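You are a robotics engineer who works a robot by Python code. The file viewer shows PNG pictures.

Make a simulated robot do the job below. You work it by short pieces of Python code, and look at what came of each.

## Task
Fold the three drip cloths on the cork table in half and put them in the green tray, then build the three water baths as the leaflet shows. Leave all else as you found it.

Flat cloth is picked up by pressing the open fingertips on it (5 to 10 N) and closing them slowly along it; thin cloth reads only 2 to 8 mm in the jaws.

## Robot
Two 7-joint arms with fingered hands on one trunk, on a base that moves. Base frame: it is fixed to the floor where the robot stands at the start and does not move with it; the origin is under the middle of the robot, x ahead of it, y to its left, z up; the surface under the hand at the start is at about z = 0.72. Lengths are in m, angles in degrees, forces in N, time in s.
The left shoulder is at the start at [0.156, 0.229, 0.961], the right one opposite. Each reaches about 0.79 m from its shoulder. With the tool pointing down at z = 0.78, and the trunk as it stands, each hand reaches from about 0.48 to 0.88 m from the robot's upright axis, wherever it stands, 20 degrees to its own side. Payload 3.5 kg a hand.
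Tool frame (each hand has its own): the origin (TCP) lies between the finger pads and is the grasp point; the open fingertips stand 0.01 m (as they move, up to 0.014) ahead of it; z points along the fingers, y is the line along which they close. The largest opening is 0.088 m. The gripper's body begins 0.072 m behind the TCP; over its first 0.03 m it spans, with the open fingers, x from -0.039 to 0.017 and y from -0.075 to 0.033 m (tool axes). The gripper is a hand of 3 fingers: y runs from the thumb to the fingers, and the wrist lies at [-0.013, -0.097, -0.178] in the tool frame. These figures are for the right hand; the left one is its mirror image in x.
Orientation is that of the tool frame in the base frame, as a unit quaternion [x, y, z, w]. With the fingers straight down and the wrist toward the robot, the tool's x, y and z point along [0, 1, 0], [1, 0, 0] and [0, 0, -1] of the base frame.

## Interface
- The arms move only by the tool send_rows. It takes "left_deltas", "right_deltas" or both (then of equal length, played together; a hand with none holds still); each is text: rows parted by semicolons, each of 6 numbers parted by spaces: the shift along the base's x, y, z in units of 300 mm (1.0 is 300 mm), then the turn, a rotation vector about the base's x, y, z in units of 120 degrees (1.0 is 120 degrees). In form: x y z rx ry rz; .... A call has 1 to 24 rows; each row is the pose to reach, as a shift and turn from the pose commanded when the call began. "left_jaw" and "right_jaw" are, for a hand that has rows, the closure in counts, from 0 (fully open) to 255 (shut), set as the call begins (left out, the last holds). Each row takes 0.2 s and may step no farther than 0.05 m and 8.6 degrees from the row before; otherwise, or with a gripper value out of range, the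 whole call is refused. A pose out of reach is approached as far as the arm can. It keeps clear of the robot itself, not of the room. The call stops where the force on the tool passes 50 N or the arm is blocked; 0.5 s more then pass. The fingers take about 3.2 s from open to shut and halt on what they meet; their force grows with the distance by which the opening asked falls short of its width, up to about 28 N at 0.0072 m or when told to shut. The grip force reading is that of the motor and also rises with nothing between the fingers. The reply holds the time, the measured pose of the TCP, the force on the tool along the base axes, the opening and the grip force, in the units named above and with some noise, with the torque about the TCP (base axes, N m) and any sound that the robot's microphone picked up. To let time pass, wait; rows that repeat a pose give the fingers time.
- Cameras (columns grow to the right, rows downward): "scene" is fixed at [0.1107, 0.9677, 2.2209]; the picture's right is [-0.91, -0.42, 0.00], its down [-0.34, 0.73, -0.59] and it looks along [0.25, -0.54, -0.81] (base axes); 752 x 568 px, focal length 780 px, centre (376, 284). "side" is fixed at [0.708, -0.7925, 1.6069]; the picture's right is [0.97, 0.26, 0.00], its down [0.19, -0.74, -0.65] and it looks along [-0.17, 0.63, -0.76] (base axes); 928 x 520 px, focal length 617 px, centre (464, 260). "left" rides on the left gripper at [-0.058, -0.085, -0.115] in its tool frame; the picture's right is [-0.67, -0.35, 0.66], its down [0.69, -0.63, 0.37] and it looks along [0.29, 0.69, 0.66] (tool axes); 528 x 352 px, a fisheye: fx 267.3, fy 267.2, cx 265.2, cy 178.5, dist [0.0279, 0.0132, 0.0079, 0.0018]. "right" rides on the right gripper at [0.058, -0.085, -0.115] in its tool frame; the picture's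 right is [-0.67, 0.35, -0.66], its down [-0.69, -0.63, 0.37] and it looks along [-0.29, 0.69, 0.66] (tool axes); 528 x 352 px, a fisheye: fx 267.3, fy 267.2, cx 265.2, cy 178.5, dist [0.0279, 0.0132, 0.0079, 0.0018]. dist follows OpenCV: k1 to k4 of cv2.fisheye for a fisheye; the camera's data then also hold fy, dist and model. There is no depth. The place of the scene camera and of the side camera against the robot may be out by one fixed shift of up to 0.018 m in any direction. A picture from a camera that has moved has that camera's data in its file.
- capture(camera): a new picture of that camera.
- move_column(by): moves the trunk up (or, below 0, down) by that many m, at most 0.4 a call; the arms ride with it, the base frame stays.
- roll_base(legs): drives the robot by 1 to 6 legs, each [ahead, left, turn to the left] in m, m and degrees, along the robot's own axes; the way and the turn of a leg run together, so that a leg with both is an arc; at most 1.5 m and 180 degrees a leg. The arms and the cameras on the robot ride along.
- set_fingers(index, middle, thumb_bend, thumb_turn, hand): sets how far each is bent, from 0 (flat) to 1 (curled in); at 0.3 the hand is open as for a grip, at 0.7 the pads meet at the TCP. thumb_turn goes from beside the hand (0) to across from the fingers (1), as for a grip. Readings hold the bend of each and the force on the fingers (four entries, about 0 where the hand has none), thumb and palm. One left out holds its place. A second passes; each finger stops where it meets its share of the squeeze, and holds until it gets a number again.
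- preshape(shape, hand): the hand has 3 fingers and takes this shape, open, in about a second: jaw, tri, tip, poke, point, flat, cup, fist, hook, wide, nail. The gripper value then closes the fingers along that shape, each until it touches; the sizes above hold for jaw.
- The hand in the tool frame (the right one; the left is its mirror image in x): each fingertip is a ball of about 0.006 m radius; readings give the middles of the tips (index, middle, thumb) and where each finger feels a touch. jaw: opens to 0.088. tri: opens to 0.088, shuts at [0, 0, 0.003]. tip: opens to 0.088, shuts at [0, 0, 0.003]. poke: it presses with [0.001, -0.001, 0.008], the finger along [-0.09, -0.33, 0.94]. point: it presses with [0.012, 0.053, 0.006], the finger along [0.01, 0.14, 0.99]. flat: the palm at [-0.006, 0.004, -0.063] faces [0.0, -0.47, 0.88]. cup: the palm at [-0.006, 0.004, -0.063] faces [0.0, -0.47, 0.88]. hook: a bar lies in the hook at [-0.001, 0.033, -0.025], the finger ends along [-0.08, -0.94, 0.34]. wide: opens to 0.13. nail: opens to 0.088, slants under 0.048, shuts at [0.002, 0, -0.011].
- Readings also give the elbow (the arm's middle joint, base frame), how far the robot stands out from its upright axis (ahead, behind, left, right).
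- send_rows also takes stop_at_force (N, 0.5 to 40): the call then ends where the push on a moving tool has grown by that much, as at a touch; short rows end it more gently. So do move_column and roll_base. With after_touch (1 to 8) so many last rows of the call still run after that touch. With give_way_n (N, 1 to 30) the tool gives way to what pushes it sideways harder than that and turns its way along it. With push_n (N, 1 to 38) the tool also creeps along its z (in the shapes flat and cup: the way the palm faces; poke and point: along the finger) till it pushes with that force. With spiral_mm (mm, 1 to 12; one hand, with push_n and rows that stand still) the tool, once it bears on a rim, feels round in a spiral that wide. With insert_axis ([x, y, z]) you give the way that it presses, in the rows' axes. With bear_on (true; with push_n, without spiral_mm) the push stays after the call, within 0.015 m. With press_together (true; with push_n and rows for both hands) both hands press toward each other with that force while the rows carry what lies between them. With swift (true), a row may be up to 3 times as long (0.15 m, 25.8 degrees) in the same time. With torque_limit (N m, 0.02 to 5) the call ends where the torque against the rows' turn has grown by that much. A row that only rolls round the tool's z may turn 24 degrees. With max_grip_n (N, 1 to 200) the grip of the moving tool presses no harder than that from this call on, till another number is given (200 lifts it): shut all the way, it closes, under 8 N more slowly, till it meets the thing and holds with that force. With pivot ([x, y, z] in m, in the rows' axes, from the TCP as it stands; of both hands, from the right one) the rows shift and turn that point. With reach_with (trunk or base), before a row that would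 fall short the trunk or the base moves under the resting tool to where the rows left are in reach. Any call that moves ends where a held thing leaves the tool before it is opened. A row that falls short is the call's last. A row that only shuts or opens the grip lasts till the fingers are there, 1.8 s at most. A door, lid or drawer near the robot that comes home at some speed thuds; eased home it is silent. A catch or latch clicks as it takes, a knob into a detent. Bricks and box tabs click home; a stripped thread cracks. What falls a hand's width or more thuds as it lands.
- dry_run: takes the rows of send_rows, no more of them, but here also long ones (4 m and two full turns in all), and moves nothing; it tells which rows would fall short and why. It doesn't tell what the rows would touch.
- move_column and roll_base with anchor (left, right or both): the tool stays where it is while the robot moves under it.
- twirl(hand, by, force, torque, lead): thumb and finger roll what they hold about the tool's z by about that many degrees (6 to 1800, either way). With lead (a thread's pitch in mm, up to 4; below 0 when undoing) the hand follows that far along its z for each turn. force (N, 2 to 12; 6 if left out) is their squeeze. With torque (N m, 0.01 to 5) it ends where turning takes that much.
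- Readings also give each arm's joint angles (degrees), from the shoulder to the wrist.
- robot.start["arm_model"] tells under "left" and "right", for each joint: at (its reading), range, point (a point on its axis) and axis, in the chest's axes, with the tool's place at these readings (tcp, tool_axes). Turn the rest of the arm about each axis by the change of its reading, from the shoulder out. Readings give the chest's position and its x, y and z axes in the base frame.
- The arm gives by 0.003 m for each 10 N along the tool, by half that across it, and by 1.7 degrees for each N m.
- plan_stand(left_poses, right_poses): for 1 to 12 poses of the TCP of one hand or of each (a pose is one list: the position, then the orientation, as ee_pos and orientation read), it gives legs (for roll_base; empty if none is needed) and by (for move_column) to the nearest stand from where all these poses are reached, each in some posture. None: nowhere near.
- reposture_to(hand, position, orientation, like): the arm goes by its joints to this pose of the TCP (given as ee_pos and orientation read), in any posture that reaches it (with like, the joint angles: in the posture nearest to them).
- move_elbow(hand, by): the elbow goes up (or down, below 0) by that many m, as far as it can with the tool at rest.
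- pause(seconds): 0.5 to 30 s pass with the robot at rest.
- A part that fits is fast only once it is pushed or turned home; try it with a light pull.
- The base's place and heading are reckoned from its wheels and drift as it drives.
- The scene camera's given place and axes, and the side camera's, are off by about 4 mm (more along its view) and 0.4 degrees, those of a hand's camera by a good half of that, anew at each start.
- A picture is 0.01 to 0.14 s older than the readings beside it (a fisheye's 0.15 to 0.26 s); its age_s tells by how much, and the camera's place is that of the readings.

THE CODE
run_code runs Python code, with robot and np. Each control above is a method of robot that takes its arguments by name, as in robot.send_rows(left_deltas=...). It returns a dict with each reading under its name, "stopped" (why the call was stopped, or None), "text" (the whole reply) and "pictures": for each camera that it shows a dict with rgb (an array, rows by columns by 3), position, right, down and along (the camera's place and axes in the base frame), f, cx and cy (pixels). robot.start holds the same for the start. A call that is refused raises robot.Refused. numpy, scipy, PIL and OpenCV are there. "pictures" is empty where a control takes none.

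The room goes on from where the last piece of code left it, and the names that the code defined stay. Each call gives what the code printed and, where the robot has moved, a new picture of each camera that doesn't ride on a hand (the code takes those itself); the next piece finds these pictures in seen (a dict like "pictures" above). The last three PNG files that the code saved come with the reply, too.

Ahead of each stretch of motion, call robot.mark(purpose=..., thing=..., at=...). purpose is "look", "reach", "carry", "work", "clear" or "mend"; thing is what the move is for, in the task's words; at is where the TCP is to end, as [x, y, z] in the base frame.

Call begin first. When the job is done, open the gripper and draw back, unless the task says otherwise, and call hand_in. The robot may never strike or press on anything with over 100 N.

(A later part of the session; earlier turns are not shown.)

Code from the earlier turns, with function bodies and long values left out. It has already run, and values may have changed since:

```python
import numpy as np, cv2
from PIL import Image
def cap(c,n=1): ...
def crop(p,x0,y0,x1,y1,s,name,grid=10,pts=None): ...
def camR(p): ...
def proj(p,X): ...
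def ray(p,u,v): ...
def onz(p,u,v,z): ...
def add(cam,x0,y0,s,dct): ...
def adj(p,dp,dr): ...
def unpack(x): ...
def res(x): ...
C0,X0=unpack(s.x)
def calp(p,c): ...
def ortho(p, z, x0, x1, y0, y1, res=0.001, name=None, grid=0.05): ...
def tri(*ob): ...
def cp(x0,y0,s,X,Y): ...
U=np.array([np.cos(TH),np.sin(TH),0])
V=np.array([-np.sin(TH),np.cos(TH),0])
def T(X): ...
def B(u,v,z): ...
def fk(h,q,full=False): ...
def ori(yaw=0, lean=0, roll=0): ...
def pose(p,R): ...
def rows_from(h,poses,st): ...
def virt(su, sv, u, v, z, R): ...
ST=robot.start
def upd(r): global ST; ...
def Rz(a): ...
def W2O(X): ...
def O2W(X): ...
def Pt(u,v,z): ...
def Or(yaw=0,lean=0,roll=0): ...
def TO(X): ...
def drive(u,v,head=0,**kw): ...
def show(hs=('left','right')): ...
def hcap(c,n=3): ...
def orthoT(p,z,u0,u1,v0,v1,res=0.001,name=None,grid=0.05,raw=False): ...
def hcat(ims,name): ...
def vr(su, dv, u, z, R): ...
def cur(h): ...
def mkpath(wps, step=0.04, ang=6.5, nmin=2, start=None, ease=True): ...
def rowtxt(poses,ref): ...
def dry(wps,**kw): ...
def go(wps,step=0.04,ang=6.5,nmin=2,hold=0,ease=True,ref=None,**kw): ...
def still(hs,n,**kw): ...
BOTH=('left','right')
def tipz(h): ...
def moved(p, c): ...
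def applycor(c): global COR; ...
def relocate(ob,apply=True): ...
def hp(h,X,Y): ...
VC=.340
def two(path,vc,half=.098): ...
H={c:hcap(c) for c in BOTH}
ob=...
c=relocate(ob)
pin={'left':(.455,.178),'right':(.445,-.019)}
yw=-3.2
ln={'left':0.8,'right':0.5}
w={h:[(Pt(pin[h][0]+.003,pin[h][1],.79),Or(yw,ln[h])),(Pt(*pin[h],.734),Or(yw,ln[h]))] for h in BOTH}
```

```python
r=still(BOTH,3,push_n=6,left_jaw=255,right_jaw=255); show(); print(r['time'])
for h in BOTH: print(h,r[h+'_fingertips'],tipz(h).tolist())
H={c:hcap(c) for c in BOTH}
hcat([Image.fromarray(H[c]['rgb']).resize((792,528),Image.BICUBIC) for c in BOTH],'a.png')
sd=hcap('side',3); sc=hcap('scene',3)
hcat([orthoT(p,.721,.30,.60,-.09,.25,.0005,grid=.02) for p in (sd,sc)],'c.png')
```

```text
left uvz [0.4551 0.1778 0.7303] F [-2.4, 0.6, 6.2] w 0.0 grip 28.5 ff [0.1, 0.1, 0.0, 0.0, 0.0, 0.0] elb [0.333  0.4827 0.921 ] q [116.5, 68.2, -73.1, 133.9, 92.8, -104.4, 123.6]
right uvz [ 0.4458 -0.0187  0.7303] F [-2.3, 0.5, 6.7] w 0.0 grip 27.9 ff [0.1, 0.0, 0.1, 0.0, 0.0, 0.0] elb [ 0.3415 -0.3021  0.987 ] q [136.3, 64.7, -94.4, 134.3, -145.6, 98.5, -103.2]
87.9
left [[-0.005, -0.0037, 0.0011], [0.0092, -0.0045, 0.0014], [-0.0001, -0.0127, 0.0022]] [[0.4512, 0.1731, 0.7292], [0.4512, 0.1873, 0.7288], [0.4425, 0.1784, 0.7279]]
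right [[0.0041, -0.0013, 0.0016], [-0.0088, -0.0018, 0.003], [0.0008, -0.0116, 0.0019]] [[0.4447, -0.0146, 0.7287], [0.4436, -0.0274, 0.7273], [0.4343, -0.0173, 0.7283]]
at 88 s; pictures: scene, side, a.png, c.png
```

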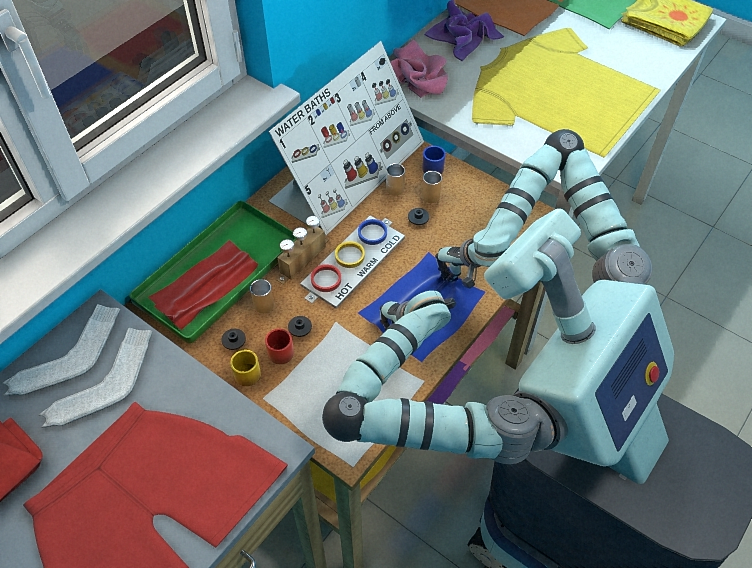

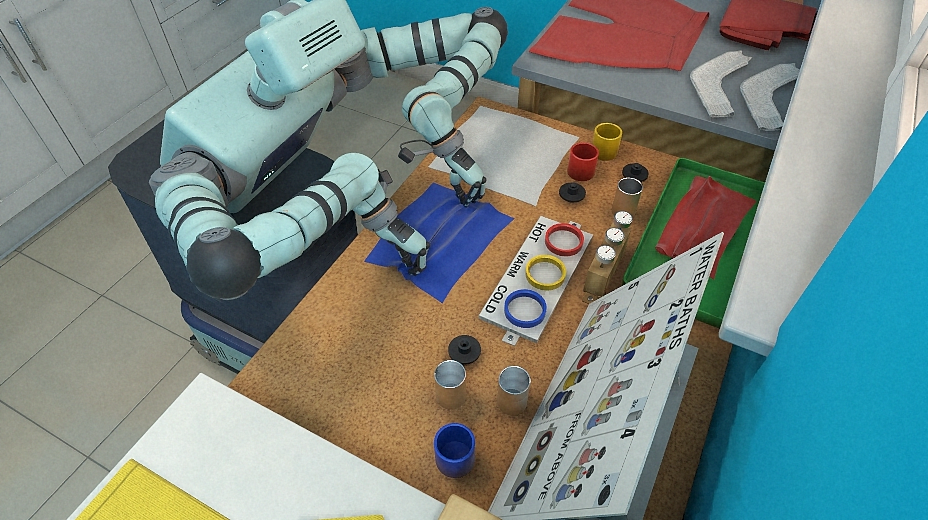

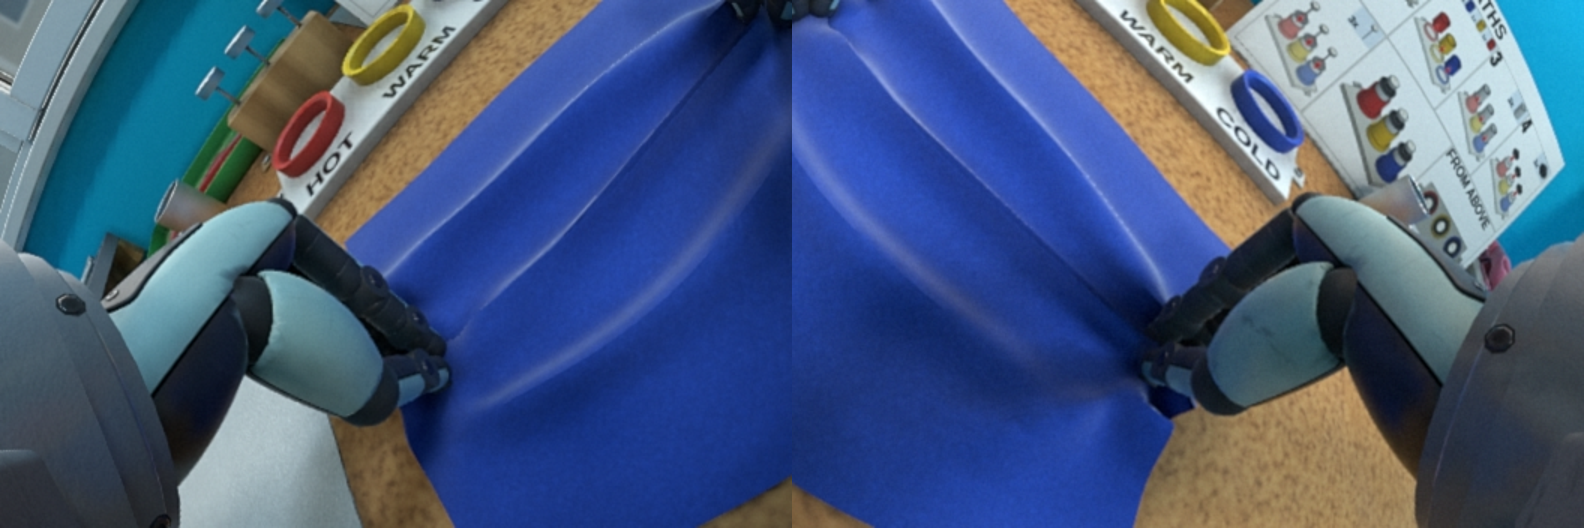

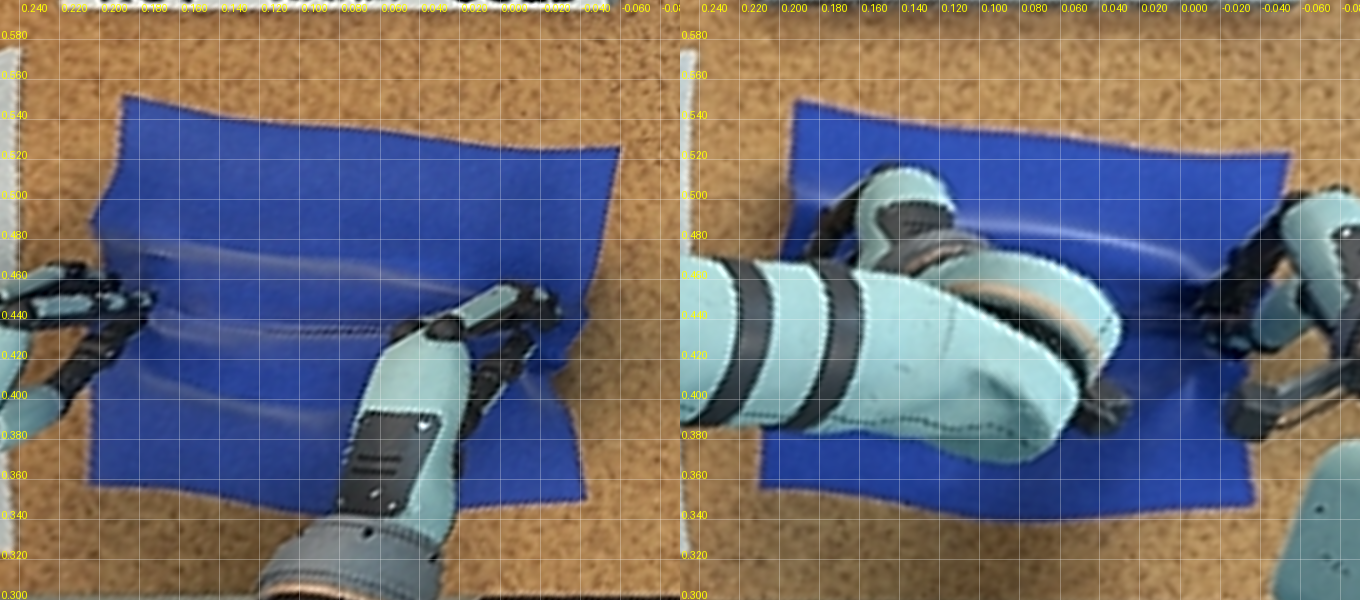

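```python
robot.mark(purpose='work',thing='blue drip cloth',at=Pt(.49,.178,.91).tolist())
go({h:[(Pt(*pin[h],.772),Or(yw,1))] for h in BOTH},step=0.012); show()
for h in BOTH: print(h,ST[h+'_fingertips'])
H={c:hcap(c) for c in BOTH}
hcat([Image.fromarray(H[c]['rgb']).resize((792,528),Image.BICUBIC) for c in BOTH],'a.png')
sd=hcap('side',3); crop(sd,320,110,570,330,4,'b.png')
```

```text
left uvz [0.4558 0.1777 0.7692] F [0.4, -1.5, -0.1] w 0.0 grip 27.9 ff [0.0, 0.0, 0.0, 0.0, 0.0, 0.1] elb [0.3281 0.4817 0.946 ] q [122.4, 69.5, -71.3, 132.8, 100.8, -106.6, 122.6]
right uvz [ 0.445  -0.0193  0.7704] F [-0.2, 1.6, -0.5] w 0.0 grip 28.0 ff [0.0, 0.0, 0.0, 0.0, 0.0, 0.1] elb [ 0.3284 -0.3079  1.008 ] q [141.1, 66.9, -91.2, 133.6, -139.4, 100.5, -107.2]
left [[-0.0048, -0.0031, 0.001], [0.0088, -0.0033, 0.0019], [0.0002, -0.0116, 0.0024]]
right [[0.0041, -0.0013, 0.0016], [-0.0088, -0.0018, 0.003], [-0.0002, -0.0097, 0.0024]]
at 90 s; pictures: scene, side, a.png, b.png
```

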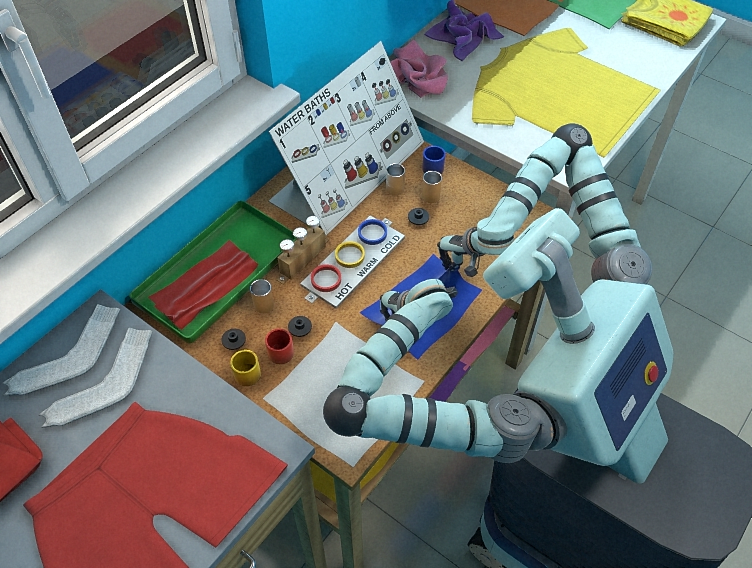

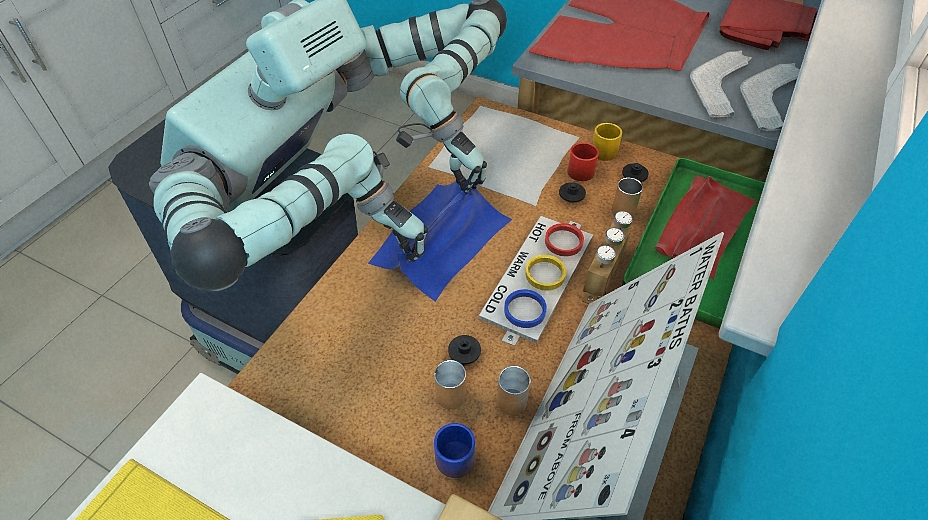

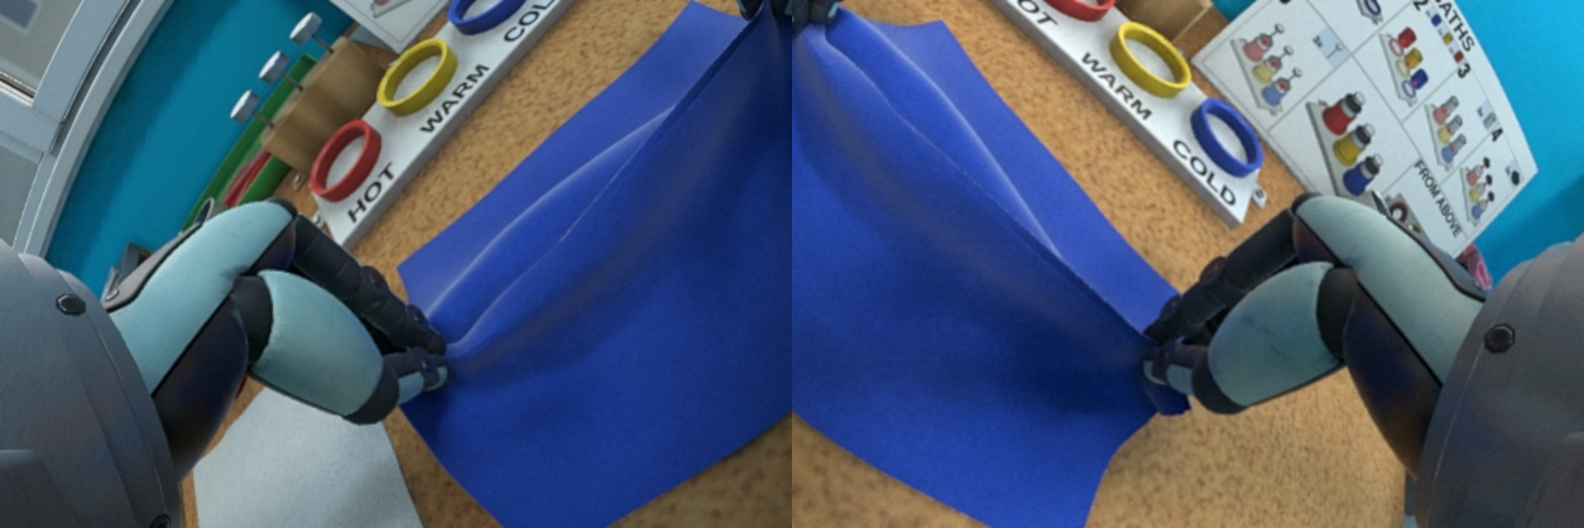

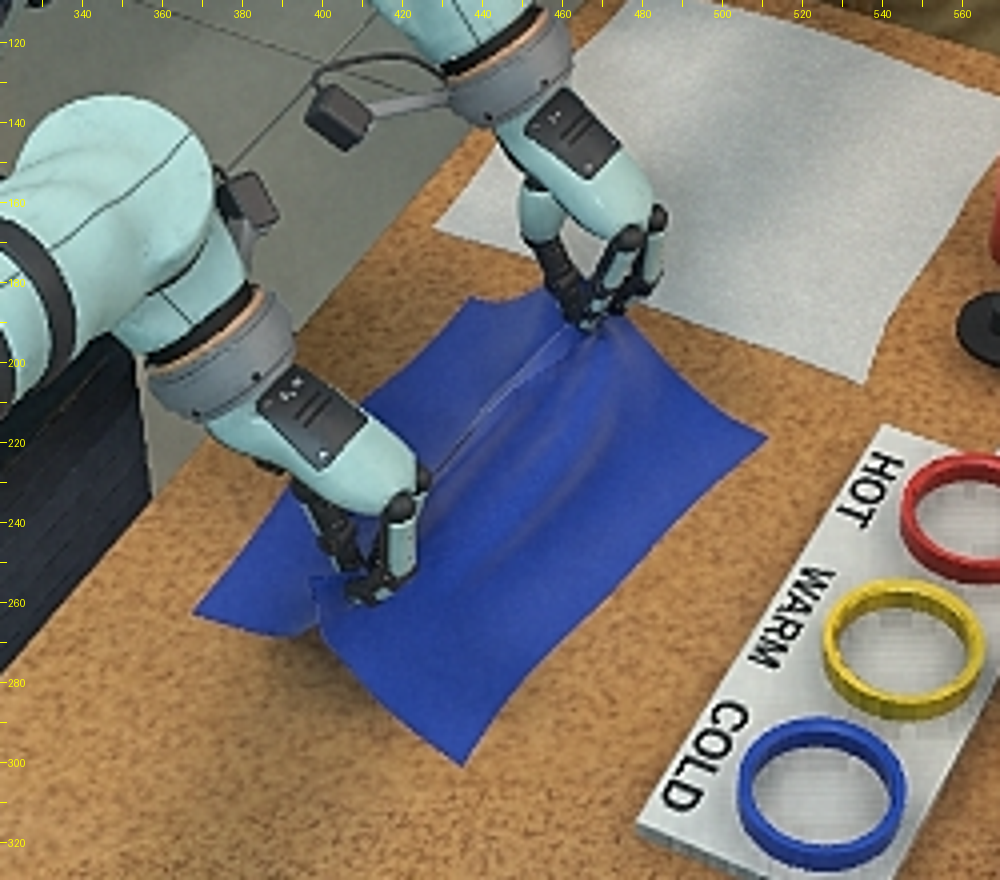

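```python
w={'left':[(Pt(.458,.178,.84),Or(-2.5,1.5)),(Pt(.485,.178,.925),Or(0,5))],'right':[(Pt(.452,-.019,.84),Or(-2.5,1.5)),(Pt(.485,-.019,.925),Or(0,5))]}
if dry(w):
    go(w,step=0.022); show()
    H={c:hcap(c) for c in BOTH}
    hcat([Image.fromarray(H[c]['rgb']).resize((792,528),Image.BICUBIC) for c in BOTH],'a.png')
    sd=hcap('side',3); crop(sd,320,90,570,310,4,'b.png')
```

```text
dry 6 rows: every row is in reach
left uvz [0.4855 0.1787 0.9248] F [0.1, -1.7, -1.1] w 0.0 grip 27.9 ff [0.1, 0.0, 0.0, 0.1, 0.0, 0.1] elb [0.3108 0.4617 1.02  ] q [141.8, 68.5, -68.2, 115.0, 120.7, -116.5, 115.4]
right uvz [ 0.4854 -0.019   0.9248] F [-0.6, 0.7, -0.8] w 0.0 grip 28.2 ff [0.0, 0.0, 0.1, 0.0, 0.0, 0.1] elb [ 0.2945 -0.3068  1.06  ] q [155.8, 68.7, -85.9, 114.6, -126.0, 104.3, -133.0]
at 94 s; pictures: scene, side, a.png, b.png
```

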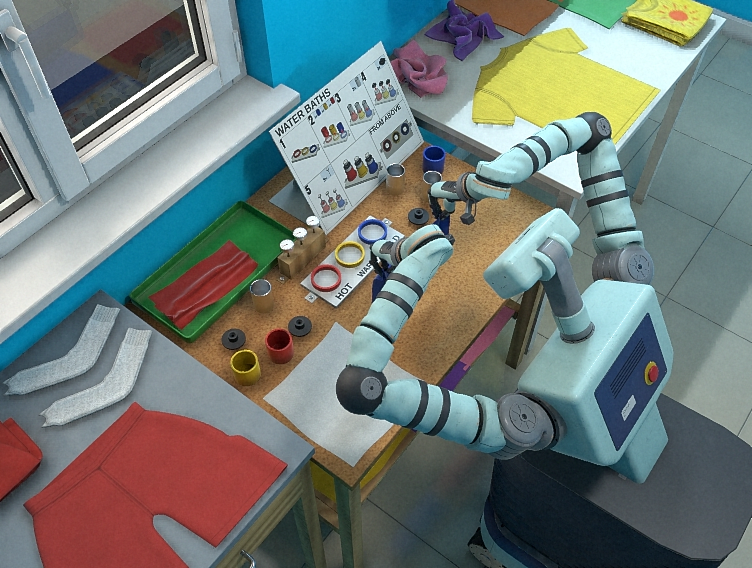

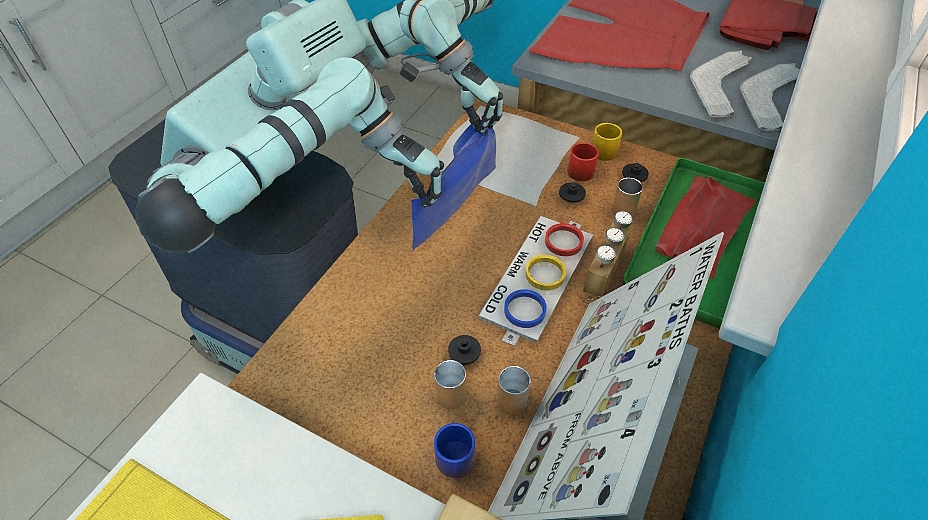

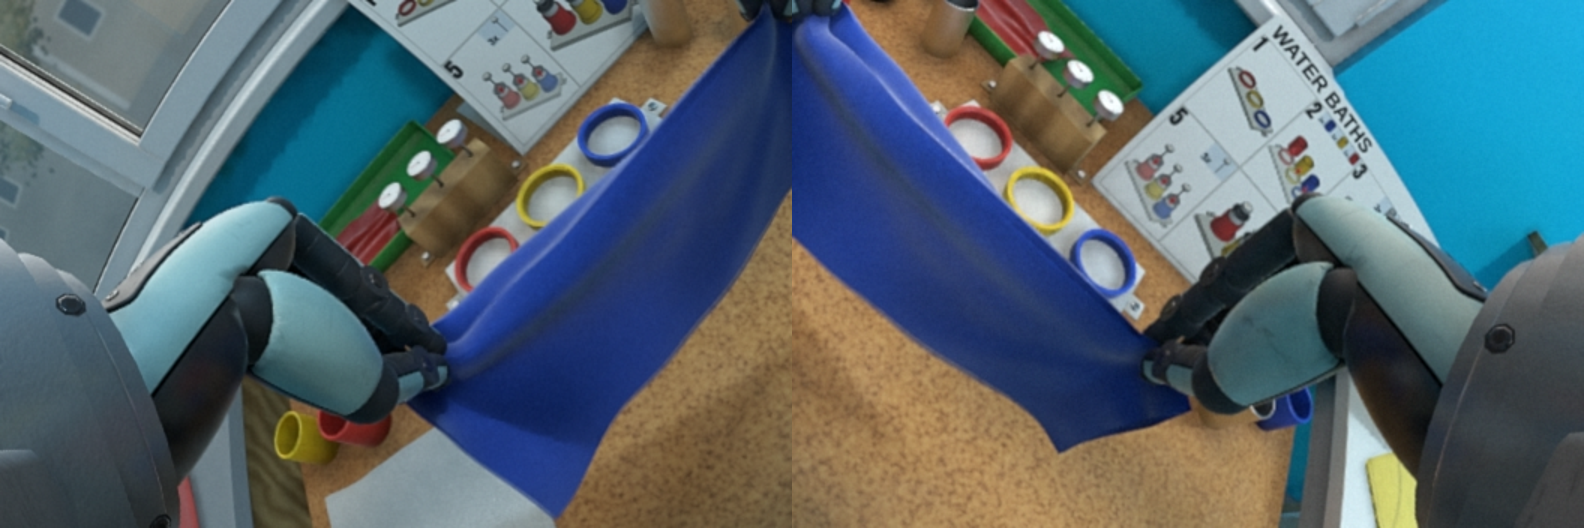

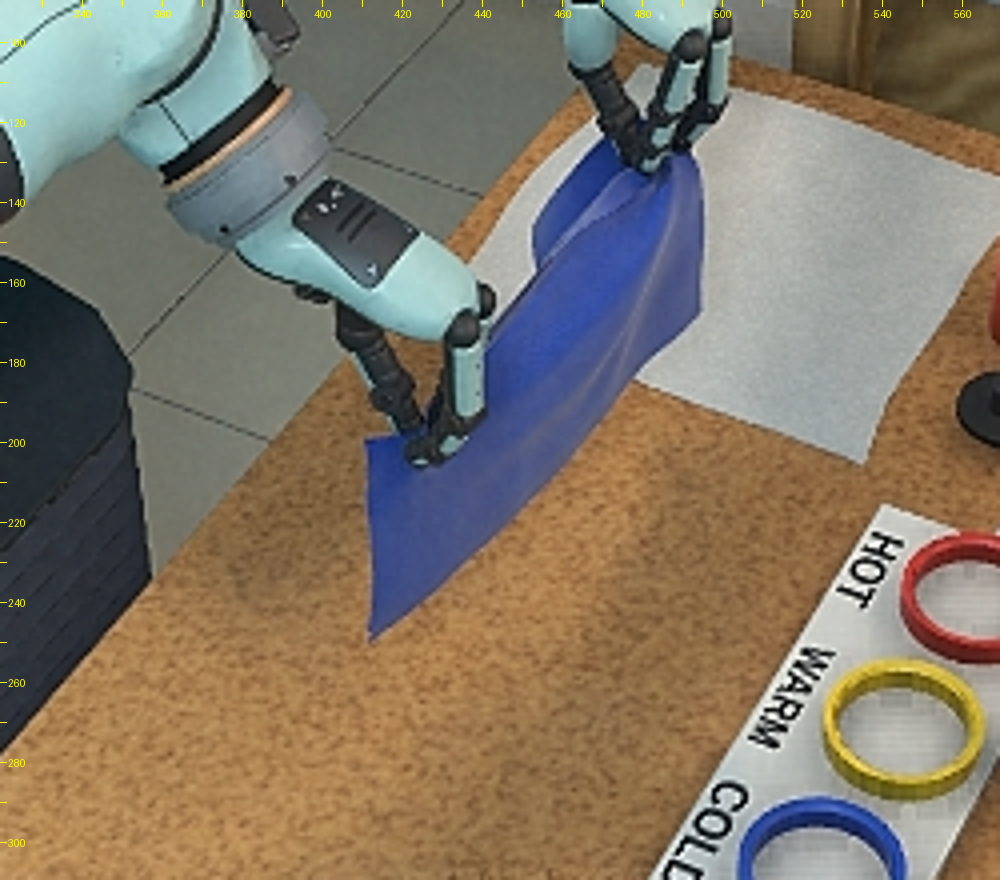

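```python
sc=hcap('scene',4); crop(sc,350,180,470,320,7,'a.png'); crop(H['left'],240,220,440,352,5,'b.png')
print([(T(X),e) for X,e in [tri((H['right'],*hp('right',1059,452)),(sd,*cp(320,90,4,369,642))),tri((H['left'],*hp('left',555,519)),(sd,*cp(320,90,4,702,315)))]])
```

```text
[(array([ 0.4614, -0.0424,  0.8101]), [np.float64(0.5), np.float64(0.5)]), (array([0.4496, 0.2569, 0.741 ]), [np.float64(26.8), np.float64(26.8)])]
at 98 s; pictures: a.png, b.png
```

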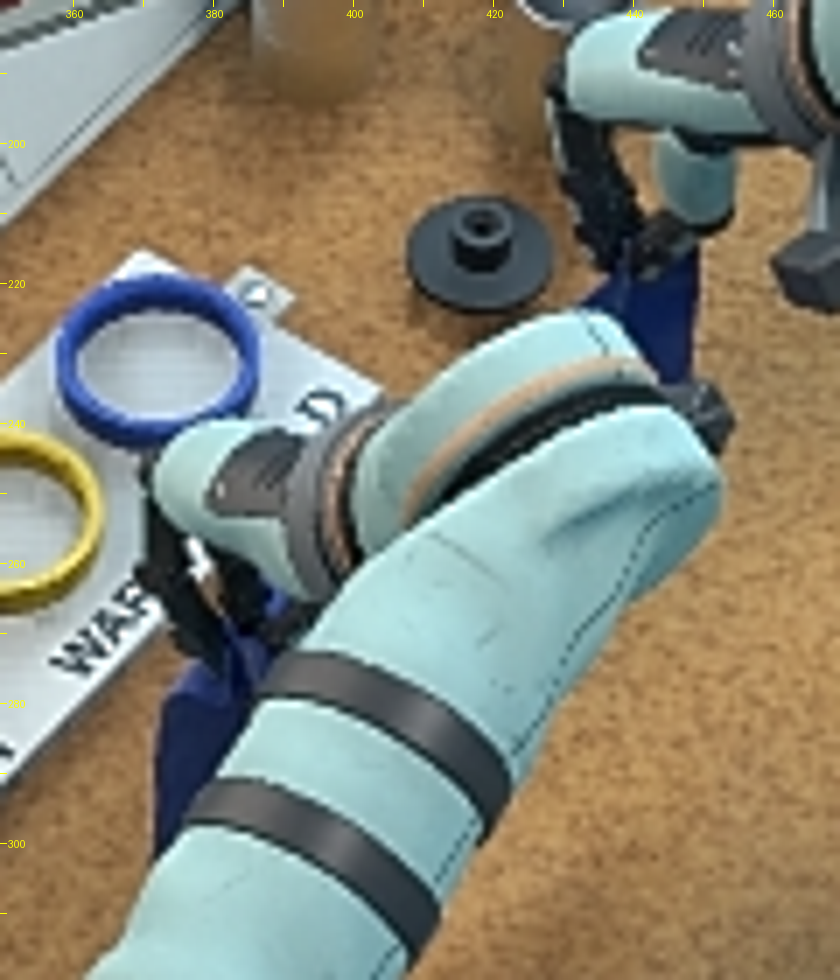

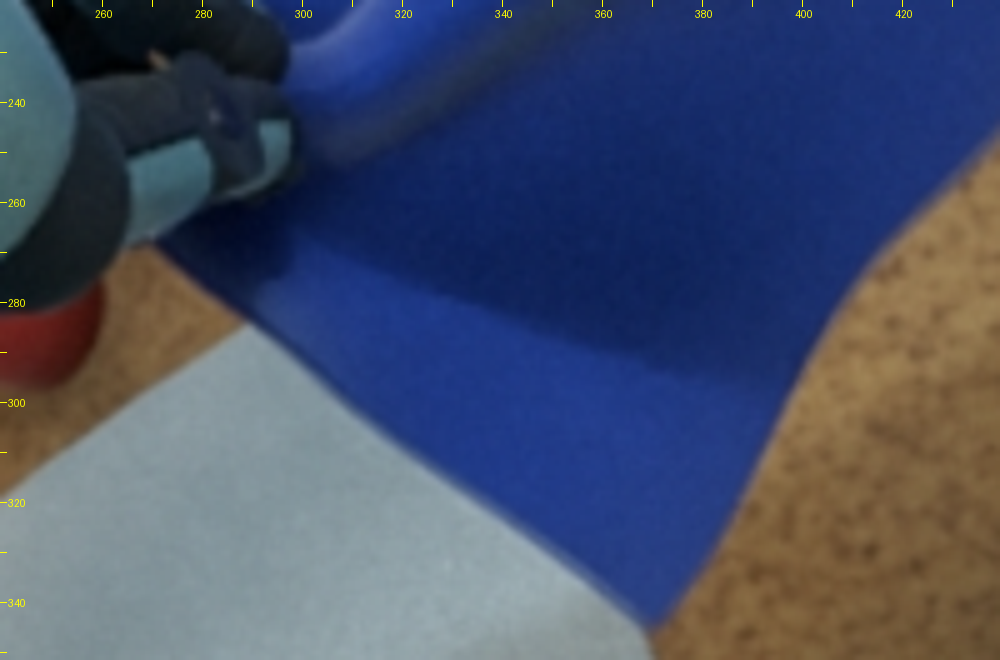

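```python
def online(p,uv,u):  # point of the pixel's ray in the plane u=const
    d=ray(p,*uv); return p['position']+d*(u-p['position']@U)/(d@U)
print('sill bottom',T(online(C0['scene'],cp(90,60,4,841,163),.9443)),T(online(C0['scene'],cp(90,60,4,400,527),.9443)),T(online(C0['scene'],cp(90,60,4,400,490),.9443)))
robot.mark(purpose='carry',thing='blue drip cloth',at=Pt(.845,.245,.76).tolist())
r=drive(0.032,0.348); show()
H={c:hcap(c) for c in BOTH}
hcat([Image.fromarray(H[c]['rgb']).resize((792,528),Image.BICUBIC) for c in BOTH],'a.png')
```

```text
sill bottom [ 0.9443 -0.0915  0.9532] [0.9443 0.2818 0.9496] [0.9443 0.2754 0.9734]
stand [0.0336 0.3508] 0.39
left uvz [0.6134 0.455  0.9239] F [0.0, -1.5, -0.5] w 0.0 grip 28.0 ff [0.1, 0.0, 0.0, 0.1, 0.0, 0.1] elb [0.4399 0.739  1.02  ] q [141.7, 68.5, -68.3, 115.1, 120.6, -116.4, 115.5]
right uvz [0.6125 0.2578 0.9238] F [-0.2, 0.7, 0.8] w 0.0 grip 27.9 ff [0.0, 0.0, 0.0, 0.0, 0.0, 0.0] elb [ 0.4204 -0.0292  1.06  ] q [155.7, 68.6, -85.9, 114.7, -126.1, 104.2, -132.8]
at 101 s; pictures: scene, side, a.png
```

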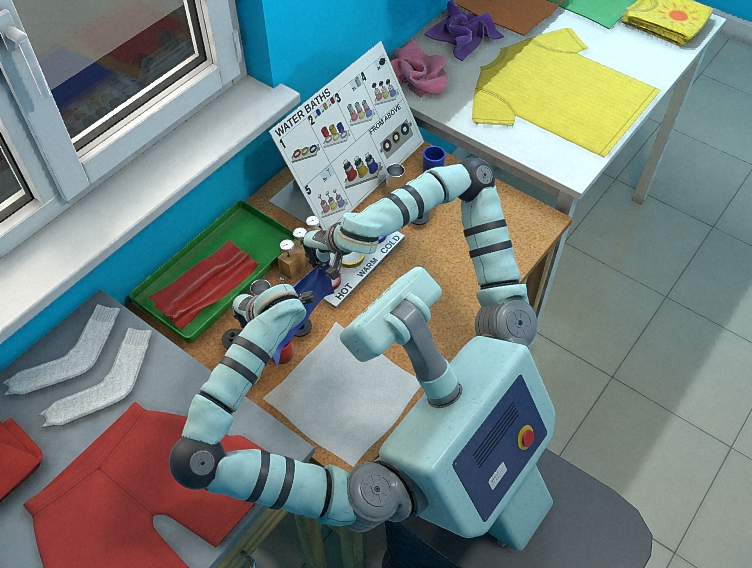

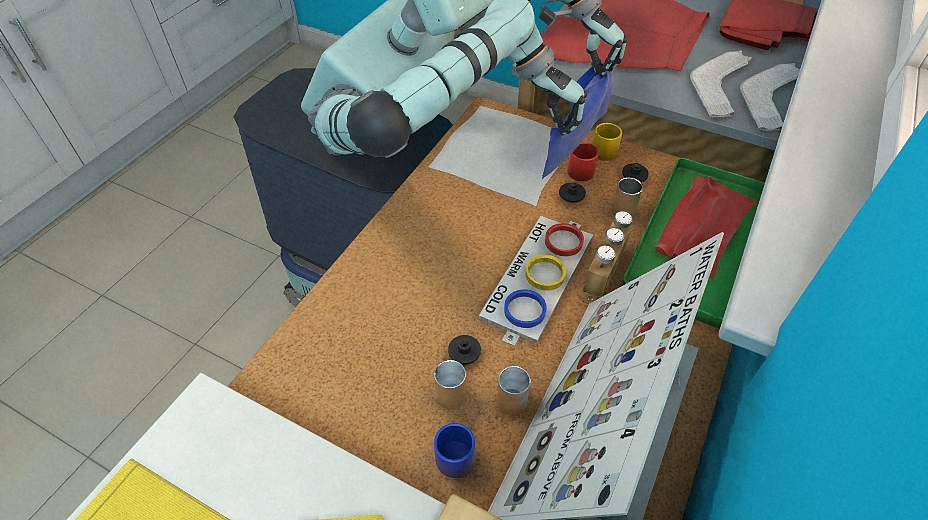

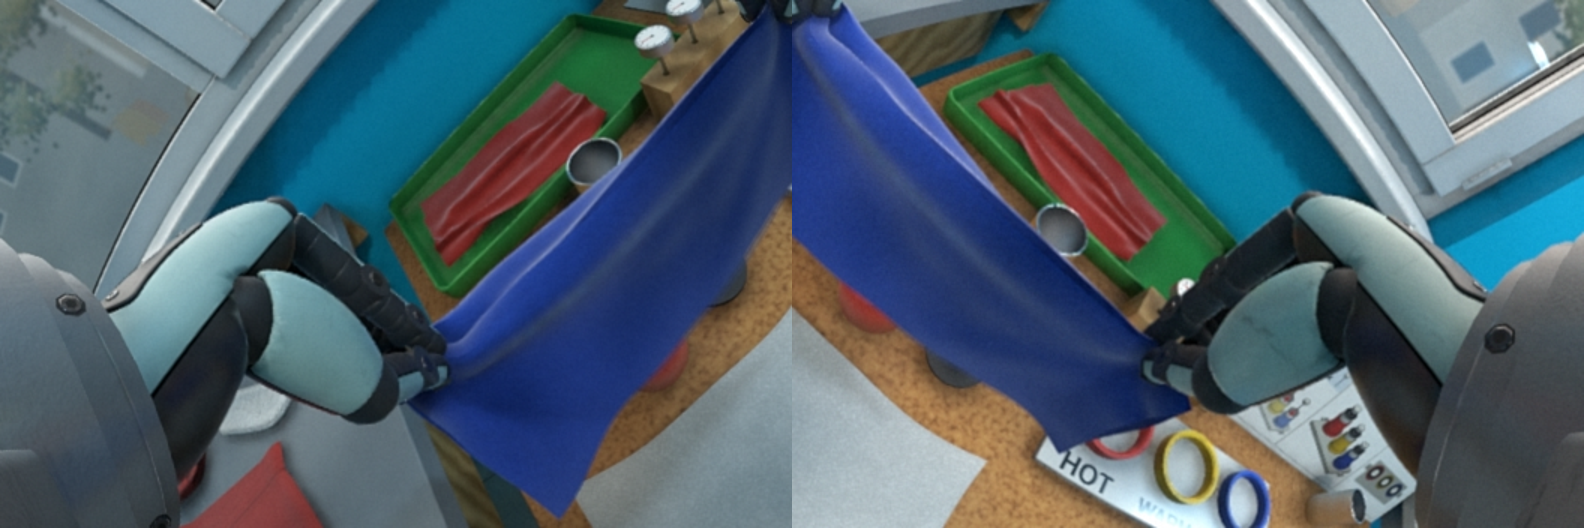

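```python
ob=[(H[h],k,hp(h,X,Y)) for h,k,X,Y in [('left','cL',594,162),('right','cL',1061,230),('left','d1',654,38),('left','d2',684,4),('right','wFR',987,462),('right','ry',1190,466),('right','HN',1036,458),('right','rb',1249,503)]]
relocate(ob); show()
VC=.342
w=two(((.70,.94,13),(.79,.932,25),(.87,.898,37),(.925,.869,42),(.96,.850,43)),VC)
if dry(w):
    go(w,step=0.028); show()
    H={c:hcap(c) for c in BOTH}
    hcat([Image.fromarray(H[c]['rgb']).resize((792,528),Image.BICUBIC) for c in BOTH],'a.png')
    sd=hcap('side',3);crop(sd,560,80,800,330,4,'b.png')
    sc=hcap('scene',3);crop(sc,100,160,360,400,4,'c.png')
```

```text
shift [-0.0012 -0.0065] deg -1.11 res [ 0.4 -0.7  0.1  0.4 -0.7 -1.  -1.   0.4 -0.3  0.2 -0.4  0.7  0.2  0.6
 -1.9 -0.5]
left uvz [0.6172 0.4492 0.9239] F [0.0, -1.5, -0.5] w 0.0 grip 28.0 ff [0.1, 0.0, 0.0, 0.1, 0.0, 0.1] elb [0.4492 0.7364 1.02  ] q [141.7, 68.5, -68.3, 115.1, 120.6, -116.4, 115.5]
right uvz [0.6125 0.252  0.9238] F [-0.2, 0.7, 0.8] w 0.0 grip 27.9 ff [0.0, 0.0, 0.0, 0.0, 0.0, 0.0] elb [ 0.4149 -0.0312  1.06  ] q [155.7, 68.6, -85.9, 114.7, -126.1, 104.2, -132.8]
dry 11 rows: every row is in reach
left uvz [0.9606 0.439  0.8482] F [-0.3, -2.1, 1.0] w 0.0 grip 27.9 ff [0.0, 0.0, 0.1, 0.1, 0.1, 0.0] elb [0.5279 0.6159 0.894 ] q [118.8, 38.8, -70.3, 52.7, 32.3, -50.6, 84.7]
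right uvz [0.9607 0.2434 0.8479] F [-3.8, 2.5, 0.1] w 0.0 grip 28.1 ff [0.0, 0.0, 0.1, 0.0, 0.0, 0.0] elb [0.5165 0.0826 0.931 ] q [127.9, 39.8, -92.6, 51.2, -162.7, 43.0, -107.4]
at 109 s; pictures: scene, side, a.png, b.png, c.png
```

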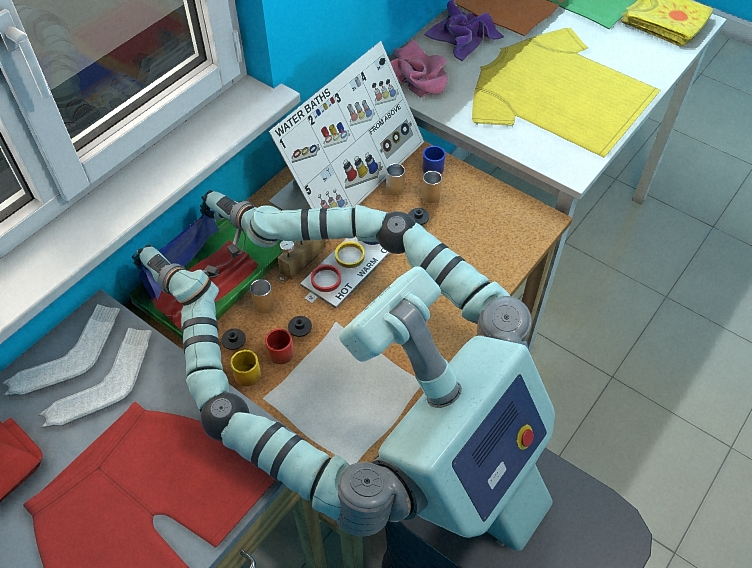

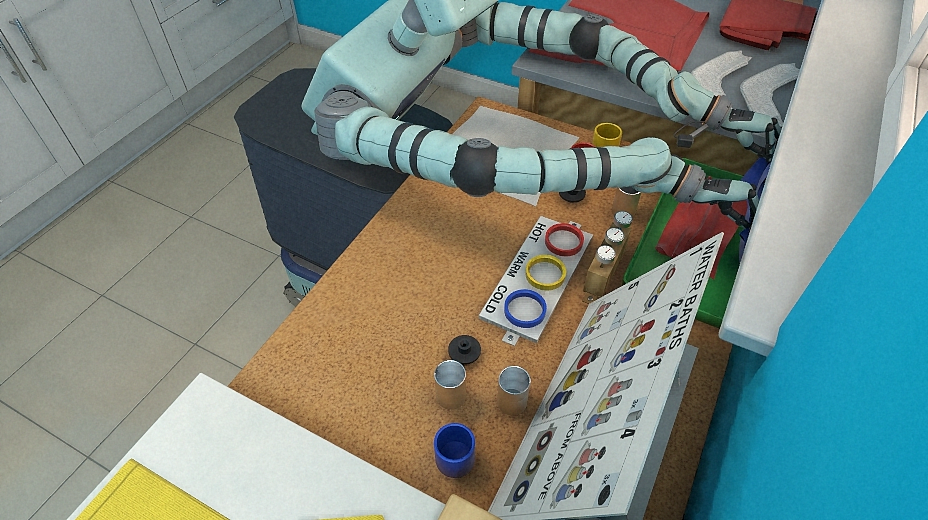

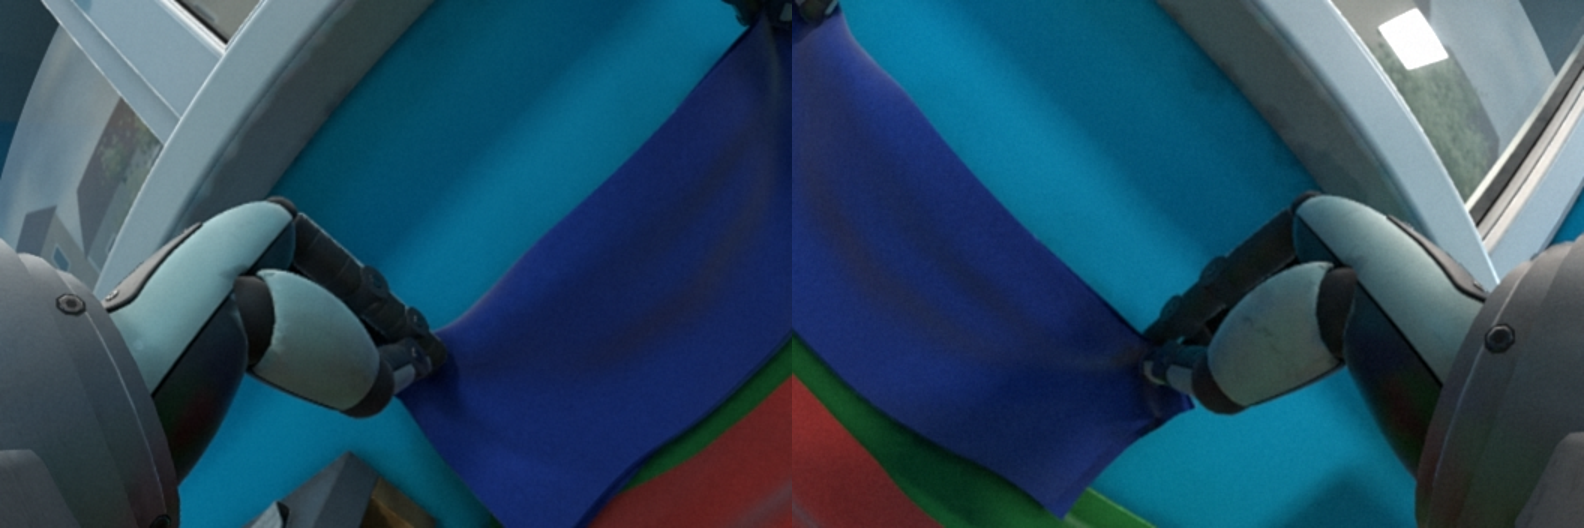

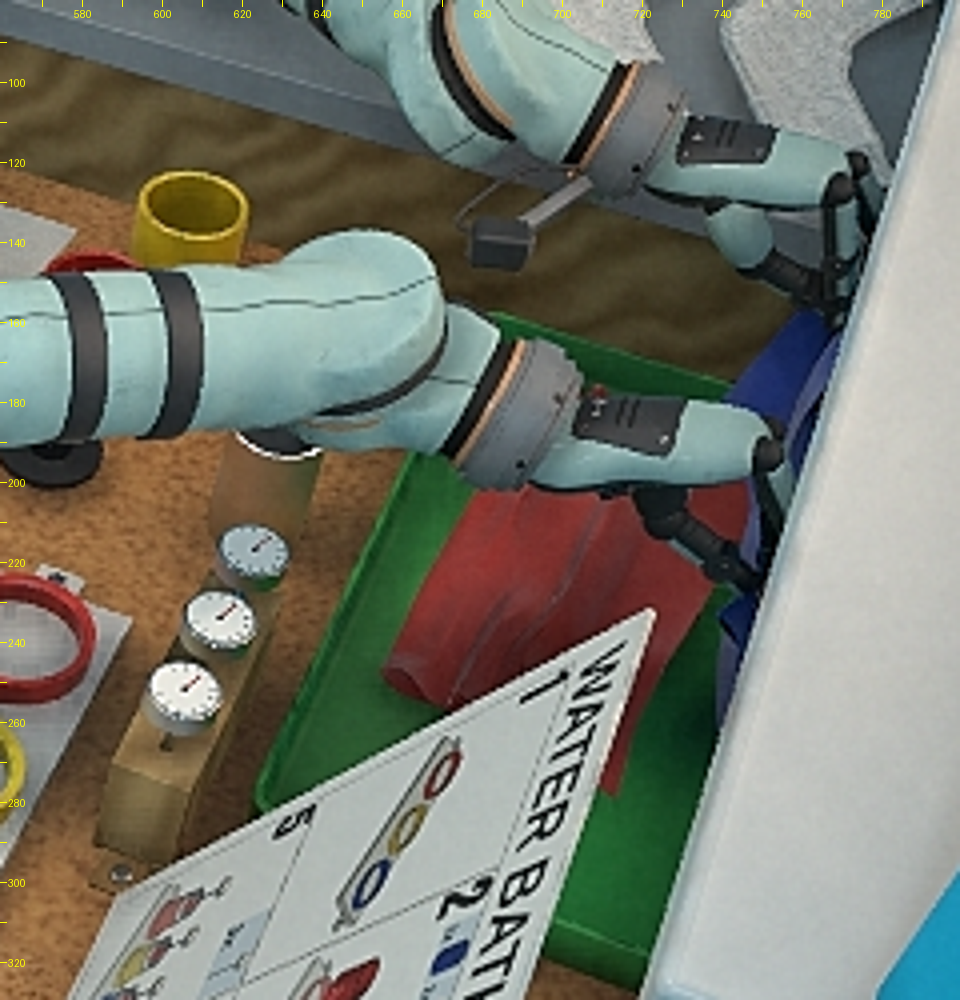

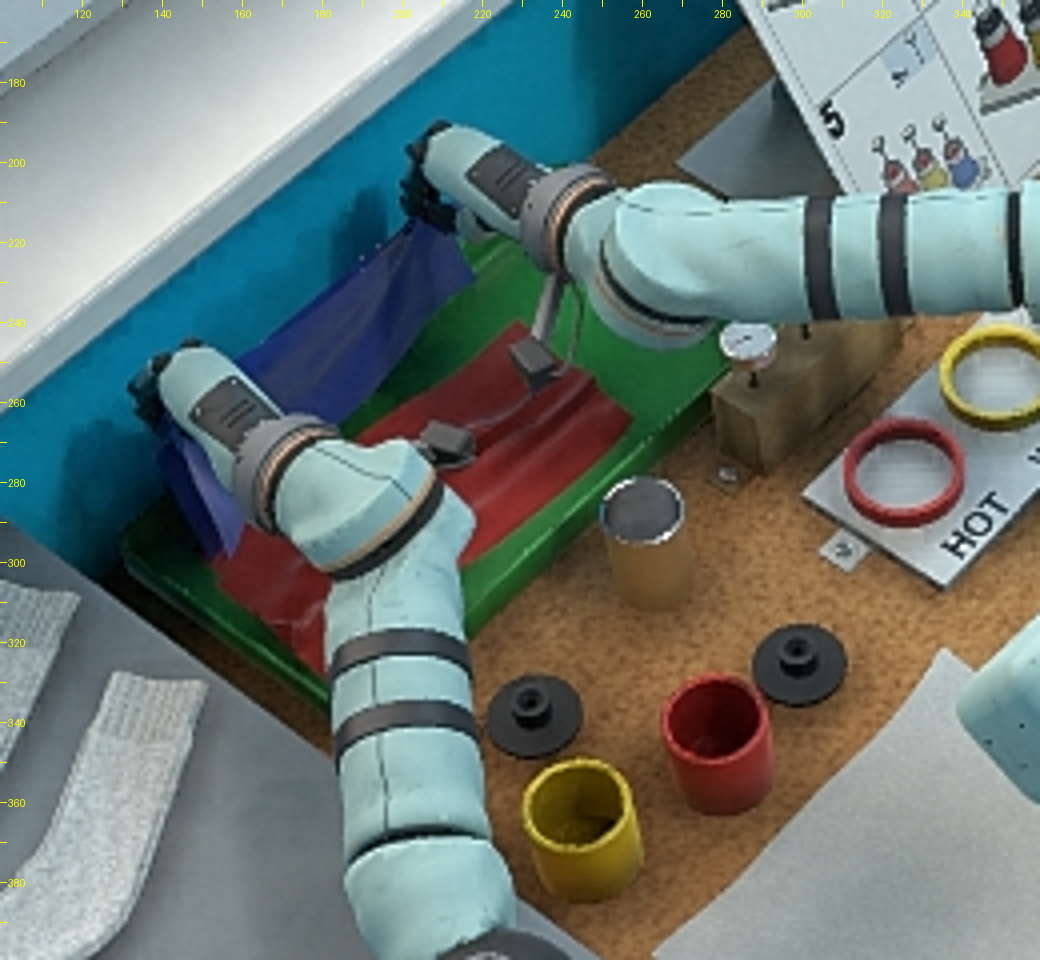

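```python
print([(T(X),e) for X,e in [tri((H['right'],*hp('right',1061,519)),(sc,*cp(100,160,4,474,283)))]])
for z in [.73,.74,.75]: print(T(onz(sc,*cp(100,160,4,229,558),z)),T(onz(sc,*cp(100,160,4,213,561),z)),T(onz(sc,*cp(100,160,4,345,425),z)),T(onz(H['left'],*hp('left',700,415),z)))
for h in BOTH: print(ST[h+'_fingertips'])
```

```text
[(array([0.9633, 0.217 , 0.7446]), [np.float64(2.8), np.float64(2.8)])]
[0.9412 0.4501 0.73  ] [0.947  0.4573 0.73  ] [0.958 0.34  0.73 ] [0.9663 0.3761 0.73  ]
[0.9342 0.4537 0.74  ] [0.94   0.4607 0.74  ] [0.9509 0.3442 0.74  ] [0.9561 0.3764 0.74  ]
[0.9271 0.4572 0.75  ] [0.9329 0.4642 0.75  ] [0.9437 0.3485 0.75  ] [0.9458 0.3768 0.75  ]
[[-0.0045, -0.0072, -0.0003], [0.01, -0.0024, 0.0035], [0.0012, -0.0053, 0.0006]]
[[0.0041, -0.0013, 0.0016], [-0.0088, -0.0018, 0.003], [-0.0002, -0.0097, 0.0024]]
at 109 s; pictures: none, as the robot has not moved
```

```python
pl=((.955,.841,42),(.930,.834,37),(.895,.820,28),(.862,.795,18),(.838,.760,9))
pr=((.957,.836,42),(.934,.829,37),(.902,.816,28),(.870,.792,18),(.846,.760,9))
w={'left':[(Pt(u,VC+.098,z),Or(0,l)) for u,z,l in pl],'right':[(Pt(u,VC-.098,z),Or(0,l)) for u,z,l in pr]}
if dry(w):
    go(w,step=0.014,ang=3.8); show()
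    H={c:hcap(c) for c in BOTH}
    hcat([Image.fromarray(H[c]['rgb']).resize((792,528),Image.BICUBIC) for c in BOTH],'a.png')
    sd=hcap('side',3);crop(sd,560,80,800,330,4,'b.png')
    sc=hcap('scene',3);crop(sc,100,160,360,400,4,'c.png')
```

```text
dry 7 rows: every row is in reach
left uvz [0.8371 0.4414 0.7603] F [-0.7, -2.2, -0.7] w 0.0 grip 28.0 ff [0.0, 0.0, 0.0, 0.0, 0.1, 0.0] elb [0.5169 0.6687 0.891 ] q [115.6, 48.5, -67.3, 76.2, 75.6, -83.2, 83.1]
right uvz [0.8454 0.2444 0.7605] F [-1.0, 1.1, -0.1] w 0.0 grip 28.2 ff [0.0, 0.0, 0.0, 0.1, 0.1, 0.0] elb [0.5022 0.0402 0.958 ] q [132.2, 49.1, -96.9, 72.3, -128.6, 63.2, -132.8]
at 113 s; pictures: scene, side, a.png, b.png, c.png
```

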